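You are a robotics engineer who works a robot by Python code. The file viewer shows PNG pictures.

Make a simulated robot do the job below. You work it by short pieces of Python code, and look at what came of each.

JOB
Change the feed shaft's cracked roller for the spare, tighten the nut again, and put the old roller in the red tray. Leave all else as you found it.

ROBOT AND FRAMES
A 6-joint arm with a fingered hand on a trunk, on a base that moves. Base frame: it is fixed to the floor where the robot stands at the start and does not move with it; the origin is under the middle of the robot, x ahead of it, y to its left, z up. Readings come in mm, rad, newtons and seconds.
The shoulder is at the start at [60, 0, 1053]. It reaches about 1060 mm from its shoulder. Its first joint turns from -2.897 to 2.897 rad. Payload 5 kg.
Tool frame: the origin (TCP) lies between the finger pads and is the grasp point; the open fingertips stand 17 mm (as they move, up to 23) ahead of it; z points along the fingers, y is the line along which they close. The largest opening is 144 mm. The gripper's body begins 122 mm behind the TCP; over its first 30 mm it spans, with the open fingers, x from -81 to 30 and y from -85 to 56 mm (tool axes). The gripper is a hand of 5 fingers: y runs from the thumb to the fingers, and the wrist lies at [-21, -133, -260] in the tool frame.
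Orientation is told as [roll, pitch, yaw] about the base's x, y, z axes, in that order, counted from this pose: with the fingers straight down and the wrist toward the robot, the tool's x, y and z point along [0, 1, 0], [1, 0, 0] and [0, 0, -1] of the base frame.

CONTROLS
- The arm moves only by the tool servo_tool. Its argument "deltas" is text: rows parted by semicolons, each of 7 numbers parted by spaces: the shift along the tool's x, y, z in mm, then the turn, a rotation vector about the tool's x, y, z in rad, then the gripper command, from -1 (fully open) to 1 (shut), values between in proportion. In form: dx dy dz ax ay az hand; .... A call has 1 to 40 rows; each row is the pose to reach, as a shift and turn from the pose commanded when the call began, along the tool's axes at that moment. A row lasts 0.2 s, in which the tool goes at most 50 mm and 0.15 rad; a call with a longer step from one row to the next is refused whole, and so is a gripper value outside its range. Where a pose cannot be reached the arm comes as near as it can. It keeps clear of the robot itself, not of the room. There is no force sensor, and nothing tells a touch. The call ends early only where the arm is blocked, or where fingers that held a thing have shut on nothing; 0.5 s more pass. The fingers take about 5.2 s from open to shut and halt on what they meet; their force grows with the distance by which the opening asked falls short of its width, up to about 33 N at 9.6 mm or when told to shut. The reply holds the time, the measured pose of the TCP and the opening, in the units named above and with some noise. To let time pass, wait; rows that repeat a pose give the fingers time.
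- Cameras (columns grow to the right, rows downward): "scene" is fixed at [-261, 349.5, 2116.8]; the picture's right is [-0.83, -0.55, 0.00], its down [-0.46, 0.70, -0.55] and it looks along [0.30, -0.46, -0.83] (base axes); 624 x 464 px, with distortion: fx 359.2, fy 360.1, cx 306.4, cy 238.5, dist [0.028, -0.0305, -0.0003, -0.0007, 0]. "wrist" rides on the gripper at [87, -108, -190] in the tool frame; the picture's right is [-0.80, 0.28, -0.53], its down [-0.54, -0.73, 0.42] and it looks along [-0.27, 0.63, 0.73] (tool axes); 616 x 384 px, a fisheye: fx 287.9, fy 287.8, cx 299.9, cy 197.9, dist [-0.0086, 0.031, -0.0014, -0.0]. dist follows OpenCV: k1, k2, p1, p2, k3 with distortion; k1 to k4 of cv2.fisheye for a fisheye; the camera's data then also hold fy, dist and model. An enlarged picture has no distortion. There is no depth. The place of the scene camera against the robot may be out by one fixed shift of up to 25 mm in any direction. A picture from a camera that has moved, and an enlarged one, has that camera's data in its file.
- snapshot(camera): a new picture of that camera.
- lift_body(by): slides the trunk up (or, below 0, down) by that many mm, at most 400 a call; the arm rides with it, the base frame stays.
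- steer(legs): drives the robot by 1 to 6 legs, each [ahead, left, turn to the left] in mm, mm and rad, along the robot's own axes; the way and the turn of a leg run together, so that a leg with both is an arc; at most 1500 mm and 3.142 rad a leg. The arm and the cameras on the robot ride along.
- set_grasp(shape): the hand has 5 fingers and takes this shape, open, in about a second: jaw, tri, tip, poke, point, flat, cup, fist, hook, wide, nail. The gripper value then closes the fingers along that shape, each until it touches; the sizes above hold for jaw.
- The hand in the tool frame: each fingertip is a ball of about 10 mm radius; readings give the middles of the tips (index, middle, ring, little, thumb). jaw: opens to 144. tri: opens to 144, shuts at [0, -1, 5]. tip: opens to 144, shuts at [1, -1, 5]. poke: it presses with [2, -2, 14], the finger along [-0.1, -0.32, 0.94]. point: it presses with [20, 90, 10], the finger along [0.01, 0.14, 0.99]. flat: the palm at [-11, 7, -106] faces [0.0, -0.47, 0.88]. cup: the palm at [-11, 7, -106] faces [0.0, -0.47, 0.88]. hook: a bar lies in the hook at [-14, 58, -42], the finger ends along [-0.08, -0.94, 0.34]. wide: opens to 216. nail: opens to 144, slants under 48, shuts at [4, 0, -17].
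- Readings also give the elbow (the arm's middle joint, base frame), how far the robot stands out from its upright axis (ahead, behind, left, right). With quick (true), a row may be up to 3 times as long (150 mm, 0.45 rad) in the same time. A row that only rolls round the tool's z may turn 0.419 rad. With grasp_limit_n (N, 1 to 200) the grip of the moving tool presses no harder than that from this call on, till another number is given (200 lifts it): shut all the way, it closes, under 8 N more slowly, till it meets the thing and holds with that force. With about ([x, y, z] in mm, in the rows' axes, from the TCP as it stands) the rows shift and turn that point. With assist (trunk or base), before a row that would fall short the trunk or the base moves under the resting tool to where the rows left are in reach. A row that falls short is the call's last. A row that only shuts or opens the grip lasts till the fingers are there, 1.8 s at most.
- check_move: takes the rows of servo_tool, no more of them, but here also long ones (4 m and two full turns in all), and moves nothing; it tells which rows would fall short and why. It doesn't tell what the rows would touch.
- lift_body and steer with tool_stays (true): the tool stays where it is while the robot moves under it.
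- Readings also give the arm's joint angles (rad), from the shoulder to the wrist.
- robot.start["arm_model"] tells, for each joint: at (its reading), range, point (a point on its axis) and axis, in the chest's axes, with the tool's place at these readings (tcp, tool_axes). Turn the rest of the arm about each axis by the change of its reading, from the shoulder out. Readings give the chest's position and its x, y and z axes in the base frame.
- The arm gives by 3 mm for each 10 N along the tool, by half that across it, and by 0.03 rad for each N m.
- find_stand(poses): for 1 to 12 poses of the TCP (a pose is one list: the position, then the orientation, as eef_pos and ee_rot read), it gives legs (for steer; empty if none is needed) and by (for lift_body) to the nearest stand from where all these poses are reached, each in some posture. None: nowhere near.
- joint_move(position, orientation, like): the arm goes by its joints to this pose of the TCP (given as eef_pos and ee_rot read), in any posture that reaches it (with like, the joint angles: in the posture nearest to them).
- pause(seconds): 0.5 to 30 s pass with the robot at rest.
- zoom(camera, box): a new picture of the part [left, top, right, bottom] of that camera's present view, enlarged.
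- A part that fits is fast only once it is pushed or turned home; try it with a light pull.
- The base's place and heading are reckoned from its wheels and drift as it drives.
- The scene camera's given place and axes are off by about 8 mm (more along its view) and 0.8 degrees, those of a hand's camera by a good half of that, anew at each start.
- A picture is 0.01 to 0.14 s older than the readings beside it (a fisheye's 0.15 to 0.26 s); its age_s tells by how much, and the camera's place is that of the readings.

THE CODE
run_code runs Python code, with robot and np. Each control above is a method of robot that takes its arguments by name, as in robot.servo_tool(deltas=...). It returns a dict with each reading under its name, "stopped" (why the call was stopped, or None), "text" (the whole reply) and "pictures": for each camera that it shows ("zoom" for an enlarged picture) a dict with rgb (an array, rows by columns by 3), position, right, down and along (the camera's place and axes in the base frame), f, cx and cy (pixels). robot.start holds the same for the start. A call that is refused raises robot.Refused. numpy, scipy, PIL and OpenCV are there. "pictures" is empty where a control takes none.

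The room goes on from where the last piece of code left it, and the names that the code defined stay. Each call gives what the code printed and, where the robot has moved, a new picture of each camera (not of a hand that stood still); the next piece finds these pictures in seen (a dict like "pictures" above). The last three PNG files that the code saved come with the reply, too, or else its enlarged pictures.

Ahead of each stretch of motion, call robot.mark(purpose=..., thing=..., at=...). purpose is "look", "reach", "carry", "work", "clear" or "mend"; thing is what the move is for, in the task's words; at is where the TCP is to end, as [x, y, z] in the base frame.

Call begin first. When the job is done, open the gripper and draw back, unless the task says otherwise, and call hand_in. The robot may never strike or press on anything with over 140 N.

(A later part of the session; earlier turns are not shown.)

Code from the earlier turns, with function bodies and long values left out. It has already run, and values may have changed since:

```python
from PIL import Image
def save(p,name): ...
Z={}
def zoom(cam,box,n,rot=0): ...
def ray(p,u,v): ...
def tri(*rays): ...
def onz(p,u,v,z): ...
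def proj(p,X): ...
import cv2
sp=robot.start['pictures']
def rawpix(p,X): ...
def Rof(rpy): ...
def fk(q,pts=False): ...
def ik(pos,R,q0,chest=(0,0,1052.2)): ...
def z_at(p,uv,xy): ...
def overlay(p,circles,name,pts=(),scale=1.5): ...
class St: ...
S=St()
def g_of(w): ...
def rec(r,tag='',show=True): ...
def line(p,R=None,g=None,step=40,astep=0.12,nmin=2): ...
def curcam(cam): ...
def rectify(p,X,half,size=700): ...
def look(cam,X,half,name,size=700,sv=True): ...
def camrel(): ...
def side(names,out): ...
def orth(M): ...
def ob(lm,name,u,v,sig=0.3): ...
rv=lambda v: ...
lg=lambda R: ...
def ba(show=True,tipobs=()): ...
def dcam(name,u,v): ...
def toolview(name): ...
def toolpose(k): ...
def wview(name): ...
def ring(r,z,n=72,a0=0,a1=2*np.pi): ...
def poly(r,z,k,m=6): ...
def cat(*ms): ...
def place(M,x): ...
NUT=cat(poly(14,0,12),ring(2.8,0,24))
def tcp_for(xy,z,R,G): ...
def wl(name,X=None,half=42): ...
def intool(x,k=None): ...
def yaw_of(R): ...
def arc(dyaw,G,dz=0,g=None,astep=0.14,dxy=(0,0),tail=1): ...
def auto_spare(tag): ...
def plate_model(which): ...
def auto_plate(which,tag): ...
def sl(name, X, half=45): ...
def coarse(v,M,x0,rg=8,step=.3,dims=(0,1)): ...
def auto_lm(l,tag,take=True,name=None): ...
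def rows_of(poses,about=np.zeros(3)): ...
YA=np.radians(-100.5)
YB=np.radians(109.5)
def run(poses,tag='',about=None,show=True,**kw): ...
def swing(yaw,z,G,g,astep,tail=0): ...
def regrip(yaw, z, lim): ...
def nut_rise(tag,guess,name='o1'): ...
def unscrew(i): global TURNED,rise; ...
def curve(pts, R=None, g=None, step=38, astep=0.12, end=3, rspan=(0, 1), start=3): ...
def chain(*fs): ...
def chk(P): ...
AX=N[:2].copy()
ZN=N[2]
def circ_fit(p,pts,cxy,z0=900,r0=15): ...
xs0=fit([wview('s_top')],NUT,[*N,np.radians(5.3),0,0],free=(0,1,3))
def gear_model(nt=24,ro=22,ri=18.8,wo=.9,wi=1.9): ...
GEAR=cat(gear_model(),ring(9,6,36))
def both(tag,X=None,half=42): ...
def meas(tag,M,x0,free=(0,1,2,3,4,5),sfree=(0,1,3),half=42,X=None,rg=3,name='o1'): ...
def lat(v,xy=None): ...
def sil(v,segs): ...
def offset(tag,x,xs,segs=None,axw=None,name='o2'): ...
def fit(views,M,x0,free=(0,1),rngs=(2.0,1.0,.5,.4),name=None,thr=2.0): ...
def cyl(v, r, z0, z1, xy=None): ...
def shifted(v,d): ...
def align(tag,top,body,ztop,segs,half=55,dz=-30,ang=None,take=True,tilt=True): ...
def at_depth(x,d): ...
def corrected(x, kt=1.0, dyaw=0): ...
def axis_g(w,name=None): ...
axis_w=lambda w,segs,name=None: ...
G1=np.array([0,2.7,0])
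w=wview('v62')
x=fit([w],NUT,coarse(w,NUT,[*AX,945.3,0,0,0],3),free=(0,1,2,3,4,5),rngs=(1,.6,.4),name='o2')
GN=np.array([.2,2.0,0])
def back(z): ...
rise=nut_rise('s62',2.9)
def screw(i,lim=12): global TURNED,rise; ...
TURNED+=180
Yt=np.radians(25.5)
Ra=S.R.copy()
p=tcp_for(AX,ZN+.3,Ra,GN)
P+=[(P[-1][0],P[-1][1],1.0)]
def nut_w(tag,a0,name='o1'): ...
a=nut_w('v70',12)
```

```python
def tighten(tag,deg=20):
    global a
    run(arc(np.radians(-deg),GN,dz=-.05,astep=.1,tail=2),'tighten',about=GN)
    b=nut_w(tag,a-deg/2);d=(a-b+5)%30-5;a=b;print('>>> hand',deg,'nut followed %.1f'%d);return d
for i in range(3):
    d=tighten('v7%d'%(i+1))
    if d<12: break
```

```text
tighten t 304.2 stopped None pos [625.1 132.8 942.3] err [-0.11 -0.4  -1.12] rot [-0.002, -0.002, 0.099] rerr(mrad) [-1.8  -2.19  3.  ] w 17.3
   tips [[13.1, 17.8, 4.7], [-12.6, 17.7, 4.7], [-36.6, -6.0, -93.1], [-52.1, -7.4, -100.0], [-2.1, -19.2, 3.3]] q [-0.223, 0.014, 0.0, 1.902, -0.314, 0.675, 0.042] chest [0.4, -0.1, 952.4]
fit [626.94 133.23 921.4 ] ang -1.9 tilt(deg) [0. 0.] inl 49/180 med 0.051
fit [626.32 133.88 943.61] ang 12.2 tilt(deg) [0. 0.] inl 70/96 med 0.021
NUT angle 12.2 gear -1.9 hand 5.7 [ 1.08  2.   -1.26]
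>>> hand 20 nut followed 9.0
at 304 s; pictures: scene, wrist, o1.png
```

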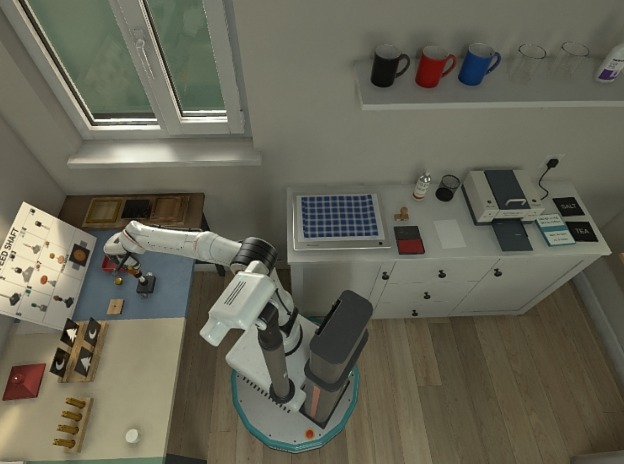

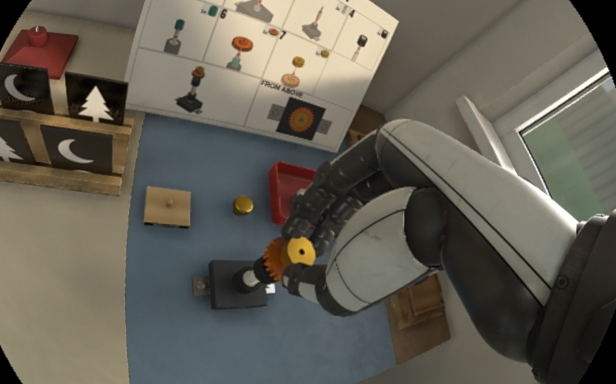

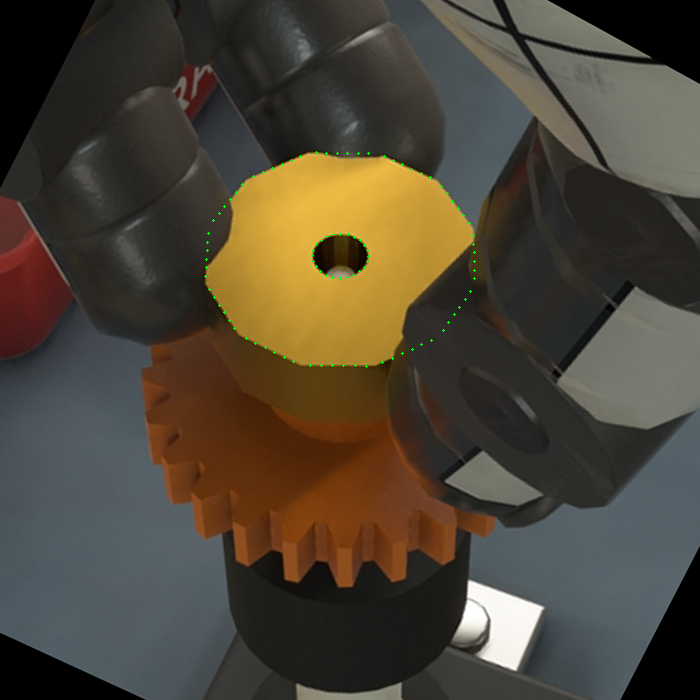

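```python
d=tighten('v74')
if d>4: d=tighten('v75')
```

```text
tighten t 305.6 stopped None pos [625.1 135.5 943.5] err [-0.09  1.6   0.13] rot [-0.001, 0.001, -0.246] rerr(mrad) [-0.72  1.22  7.07] w 16.4
   tips [[13.7, 17.4, 5.0], [-12.0, 18.0, 6.2], [-36.6, -6.0, -93.1], [-52.1, -7.4, -100.0], [-1.3, -18.6, 3.1]] q [-0.326, 0.042, 0.0, 1.871, -0.735, 0.85, 0.649] chest [0.6, 0.2, 952.4]
fit [626.73 133.52 921.4 ] ang -1.4 tilt(deg) [0. 0.] inl 53/180 med 0.042
fit [626.36 134.3  943.46] ang 7.2 tilt(deg) [0. 0.] inl 68/96 med 0.033
NUT angle 7.2 gear -1.4 hand -14.1 [ 0.23  1.66 -1.11]
>>> hand 20 nut followed 4.9
tighten t 307.1 stopped None pos [625.4 136.7 943. ] err [-0.02  2.14 -0.32] rot [0.003, -0.004, -0.588] rerr(mrad) [ 0.24 -4.99 14.14] w 16.6
   tips [[11.5, 15.9, 3.9], [-13.5, 19.4, 6.3], [-36.6, -6.0, -93.1], [-52.1, -7.4, -100.0], [-3.6, -18.1, 3.1]] q [-0.41, 0.117, 0.0, 1.784, -0.972, 1.129, 1.007] chest [0.8, 1.9, 952.9]
fit [626.72 133.03 921.4 ] ang -1.6 tilt(deg) [0. 0.] inl 53/180 med 0.059
fit [626.47 134.07 943.59] ang -0.2 tilt(deg) [0. 0.] inl 68/96 med 0.033
NUT angle -0.2 gear -1.6 hand -33.7 [-1.62  2.28 -1.24]
>>> hand 20 nut followed 7.5
at 307 s; pictures: scene, wrist, o1.png
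```

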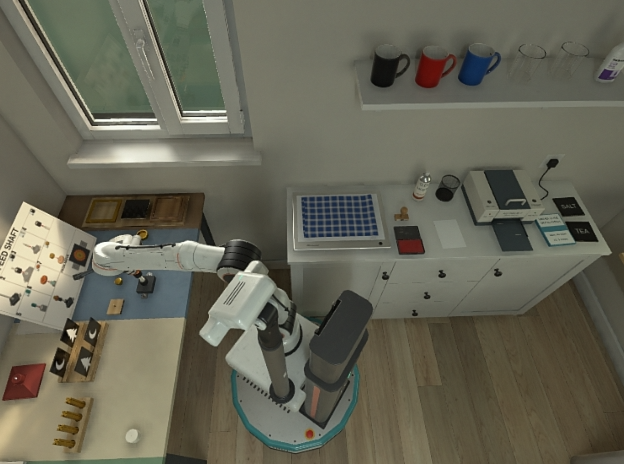

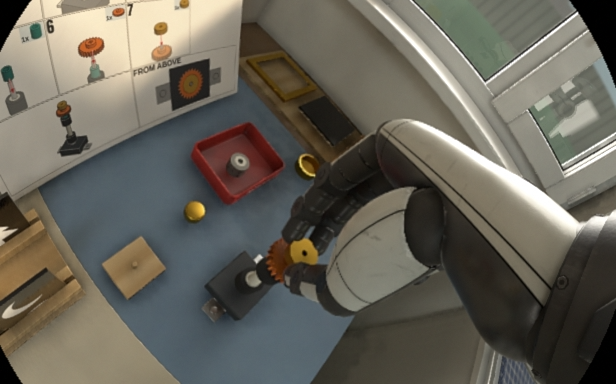

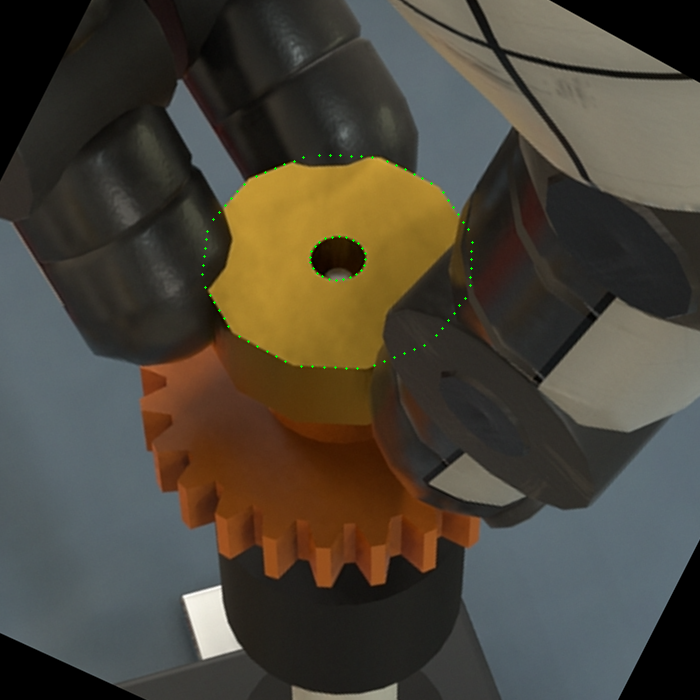

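```python
d=tighten('v76',15)
```

```text
tighten t 308.6 stopped None pos [626.7 138.2 942.2] err [ 0.97  3.22 -1.07] rot [0.006, -0.005, -0.838] rerr(mrad) [ 0.2  -7.81 25.95] w 16.5
   tips [[12.2, 15.6, 3.7], [-13.9, 19.6, 6.1], [-36.6, -6.0, -93.1], [-52.1, -7.4, -100.0], [-5.9, -18.1, 2.9]] q [-0.449, 0.194, 0.0, 1.689, -1.072, 1.354, 1.164] chest [1.1, 2.1, 952.9]
fit [626.58 132.81 921.4 ] ang -1.4 tilt(deg) [0. 0.] inl 52/180 med 0.055
fit [626.63 133.52 943.08] ang 0.2 tilt(deg) [0. 0.] inl 71/96 med 0.032
NUT angle 0.2 gear -1.4 hand -48.0 [-2.42  2.94 -0.72]
>>> hand 15 nut followed -0.4
at 309 s; pictures: scene, wrist, o1.png
```

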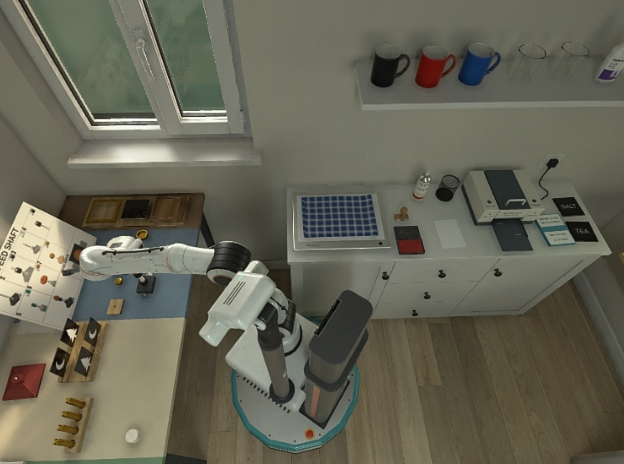

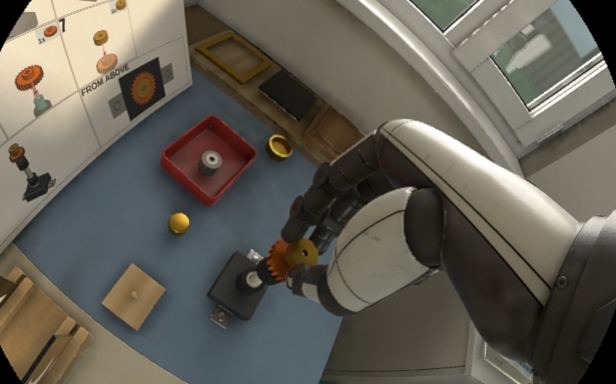

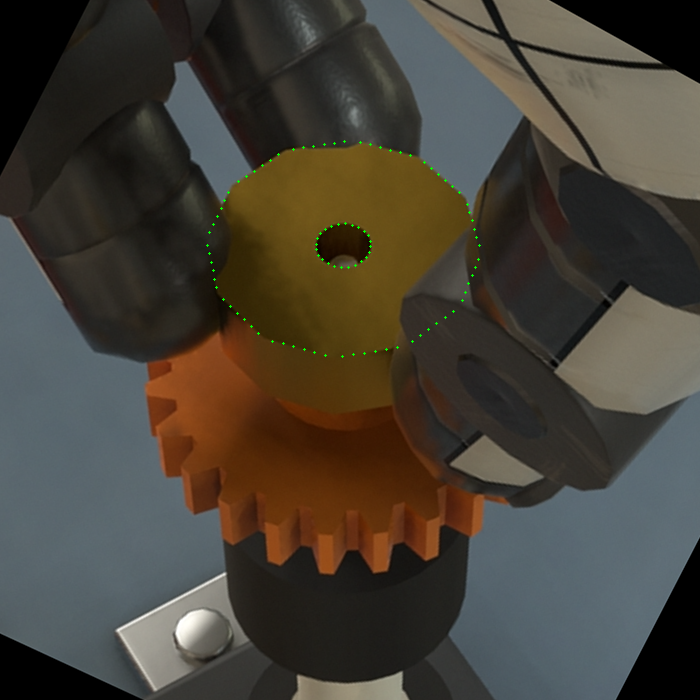

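```python
pe=np.array([490,-70,1040.])
robot.mark(purpose='clear',thing='nut',at=pe.tolist())
P=chain(lambda:[(S.p,S.R,g_of(48))],lambda:curve([S.p+[0,0,40],S.p+[0,0,85],pe],Rof([0,0,0]),-1.0,rspan=(.15,1)));P+=[P[-1]];chk(P)
r=run(P,'clear')
look('scene',[672,155,865],50,'s_end',sv=False)
xe=fit([wview('s_end')],NUT,xs0*[1,1,1,0,1,1],free=(1,2,3),rngs=(.8,.6,.5));xo=fit([wview('s_top')],NUT,xs0,free=(1,2,3),rngs=(.8,.6,.5));print('nut height vs start %.3f'%(xe[2]-xo[2]))
side(['s_top','s_end'],'o1')
wl('v_end',np.r_[AX,870],95);sl('s_tr',[740,170,800],170);side(['v_end','s_tr'],'o2')
now=robot.snapshot(camera='scene')['pictures']['scene']['rgb']
Image.fromarray(cv2.resize(np.hstack([sp['scene']['rgb'][180:464,:230],now[180:464,:230]]).astype('uint8'),None,fx=3,fy=3,interpolation=cv2.INTER_CUBIC)).save('o3.png')
```

```text
15 every row is in reach
clear t 313.6 stopped None pos [ 490.3  -70.7 1039.3] err [ 0.3 -0.7 -0.7] rot [0.004, -0.003, -0.005] rerr(mrad) [ 3.99 -3.01 -4.99] w 135.9
   tips [[13.1, 81.2, 4.5], [-12.9, 82.3, 5.5], [-34.5, -10.9, -77.7], [-51.4, -12.3, -88.2], [-0.2, -82.8, 3.0]] q [0.302, -0.4, 0.0, 2.051, -0.038, 1.028, -0.667] chest [-0.5, 0.6, 953.3]
fit [627.13 132.98 942.38] ang -0.9 tilt(deg) [0. 0.] inl 87/96 med 0.079
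fit [627.13 132.96 942.38] ang 5.2 tilt(deg) [0. 0.] inl 91/96 med 0.093
nut height vs start -0.001
at 315 s; pictures: scene, wrist, o1.png, o2.png, o3.png
```

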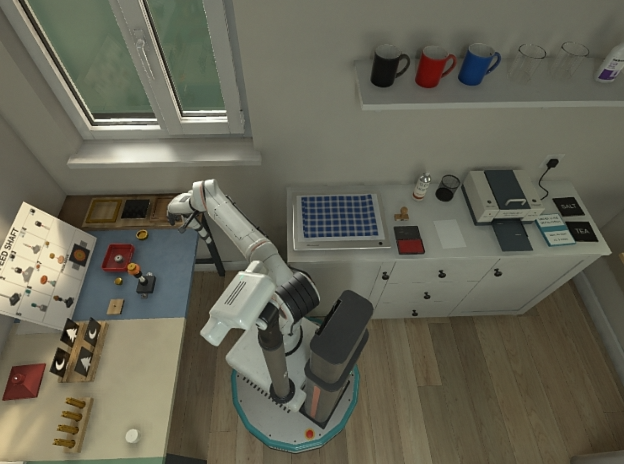

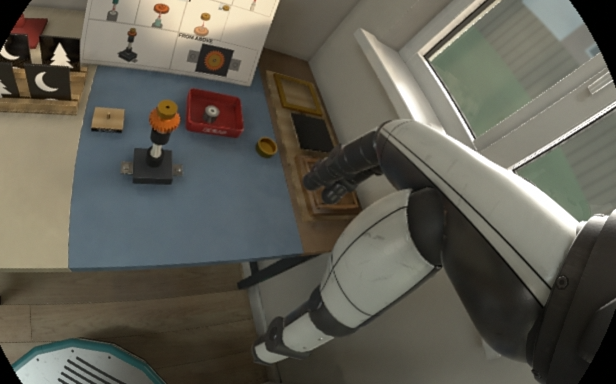

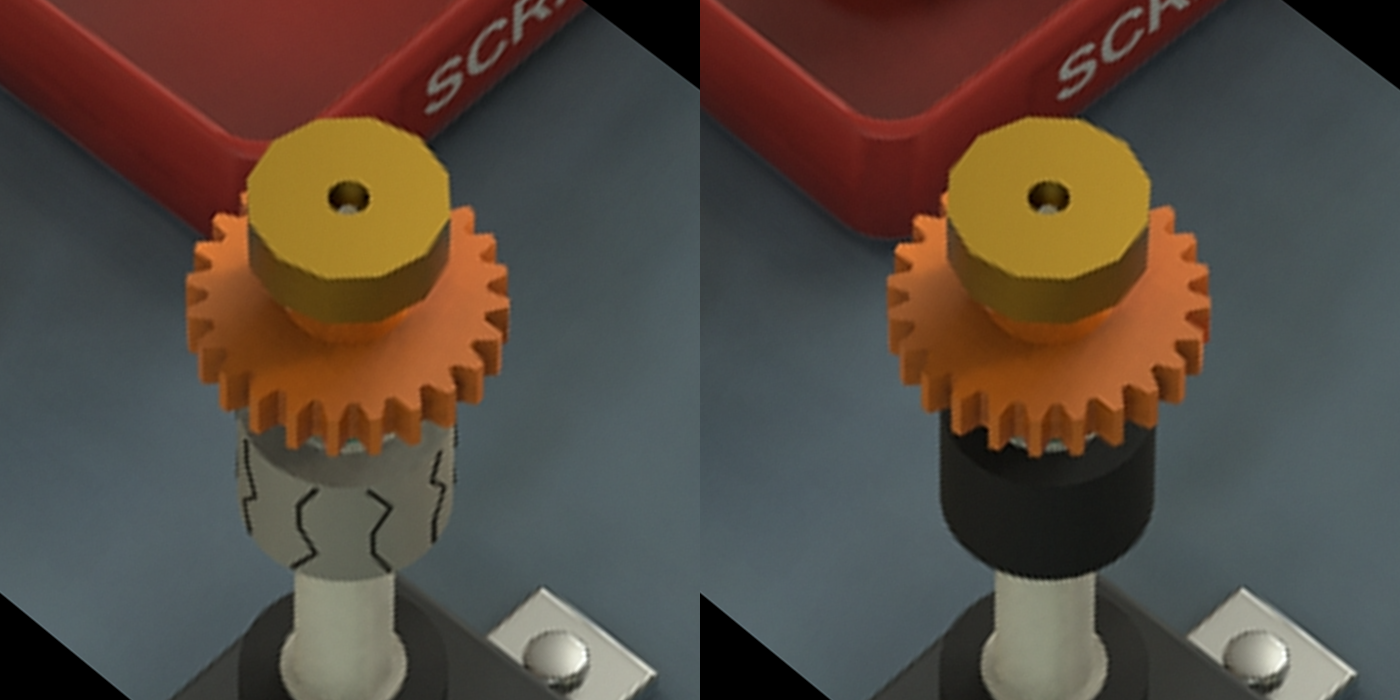

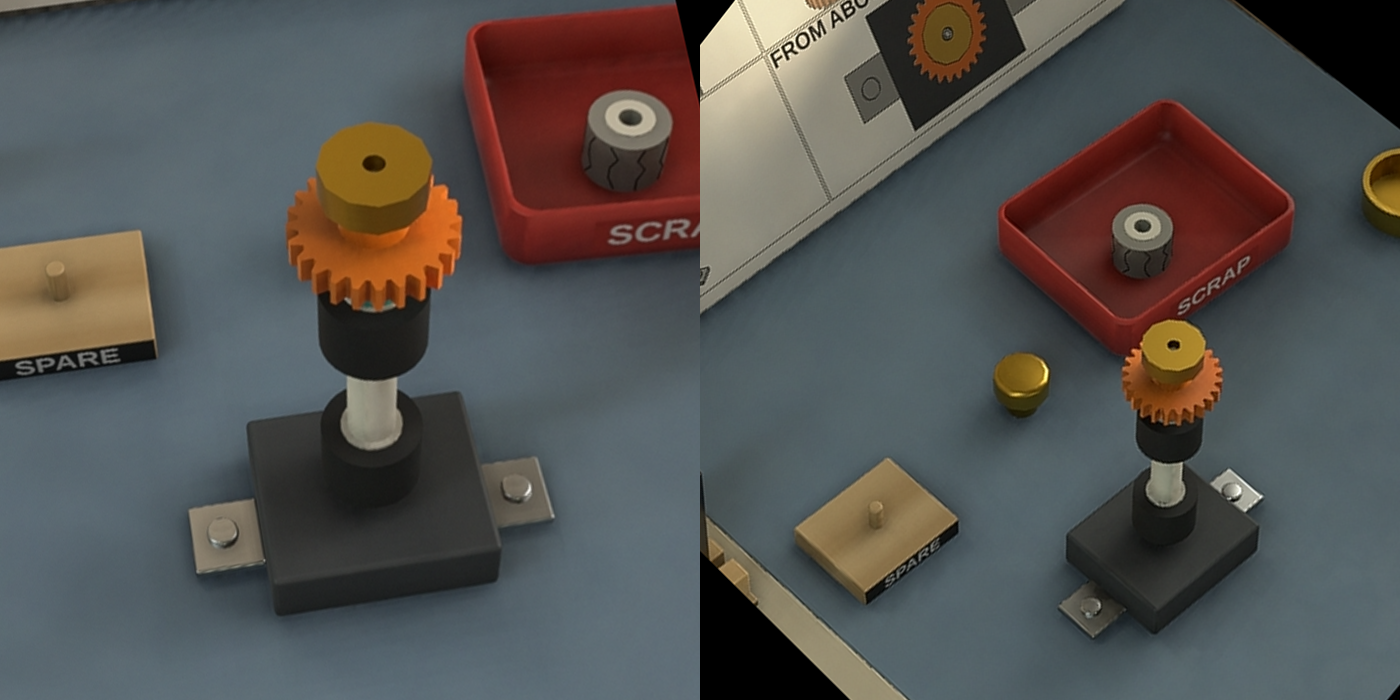

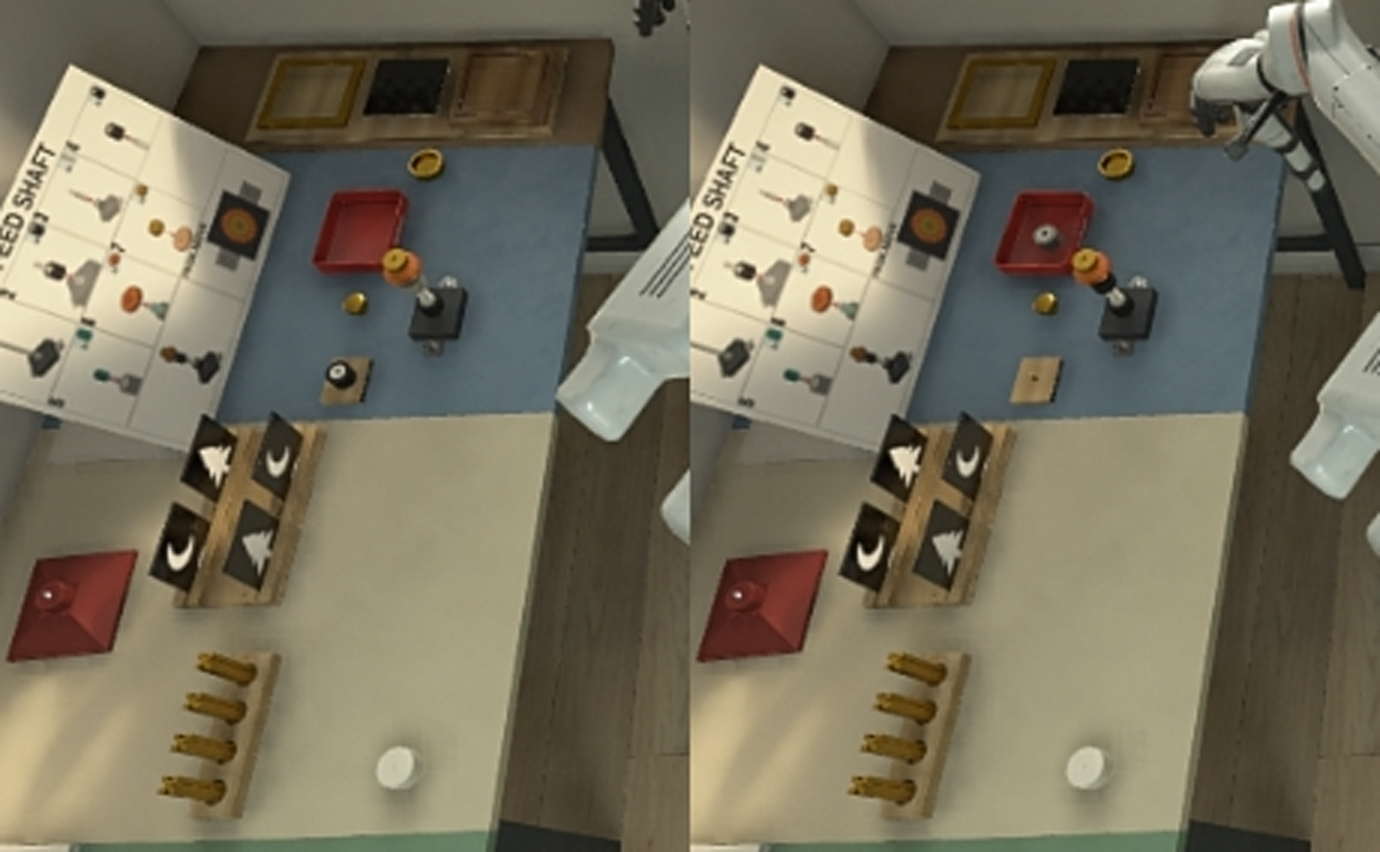

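```python
sl('s_tray2',[815,100,790],85)
Z['s36r']=rectify(Z['s36']['raw'],Z['s32b']['position']+Z['s32b']['along']*Z['s32b']['f']*85/350,85)
side(['s32b','s36r','s_tray2'],'o1')
def red_left(n):
    im=Z[n]['rgb'].astype(float);m=(im[...,0]>1.8*im[...,1])&(im[...,0]>55);m[:250]=0;m[480:]=0
    u=np.where(m.sum(0)>8)[0].min();return u
print([ (red_left(n)-red_left('s32b'))*85/350 for n in ['s36r','s_tray2']])
```

```text
[np.float64(-2.914285714285714), np.float64(-8.257142857142858)]
at 317 s; pictures: none, as the robot has not moved
```

Request:
hand_in()

```text
Handed in.
```

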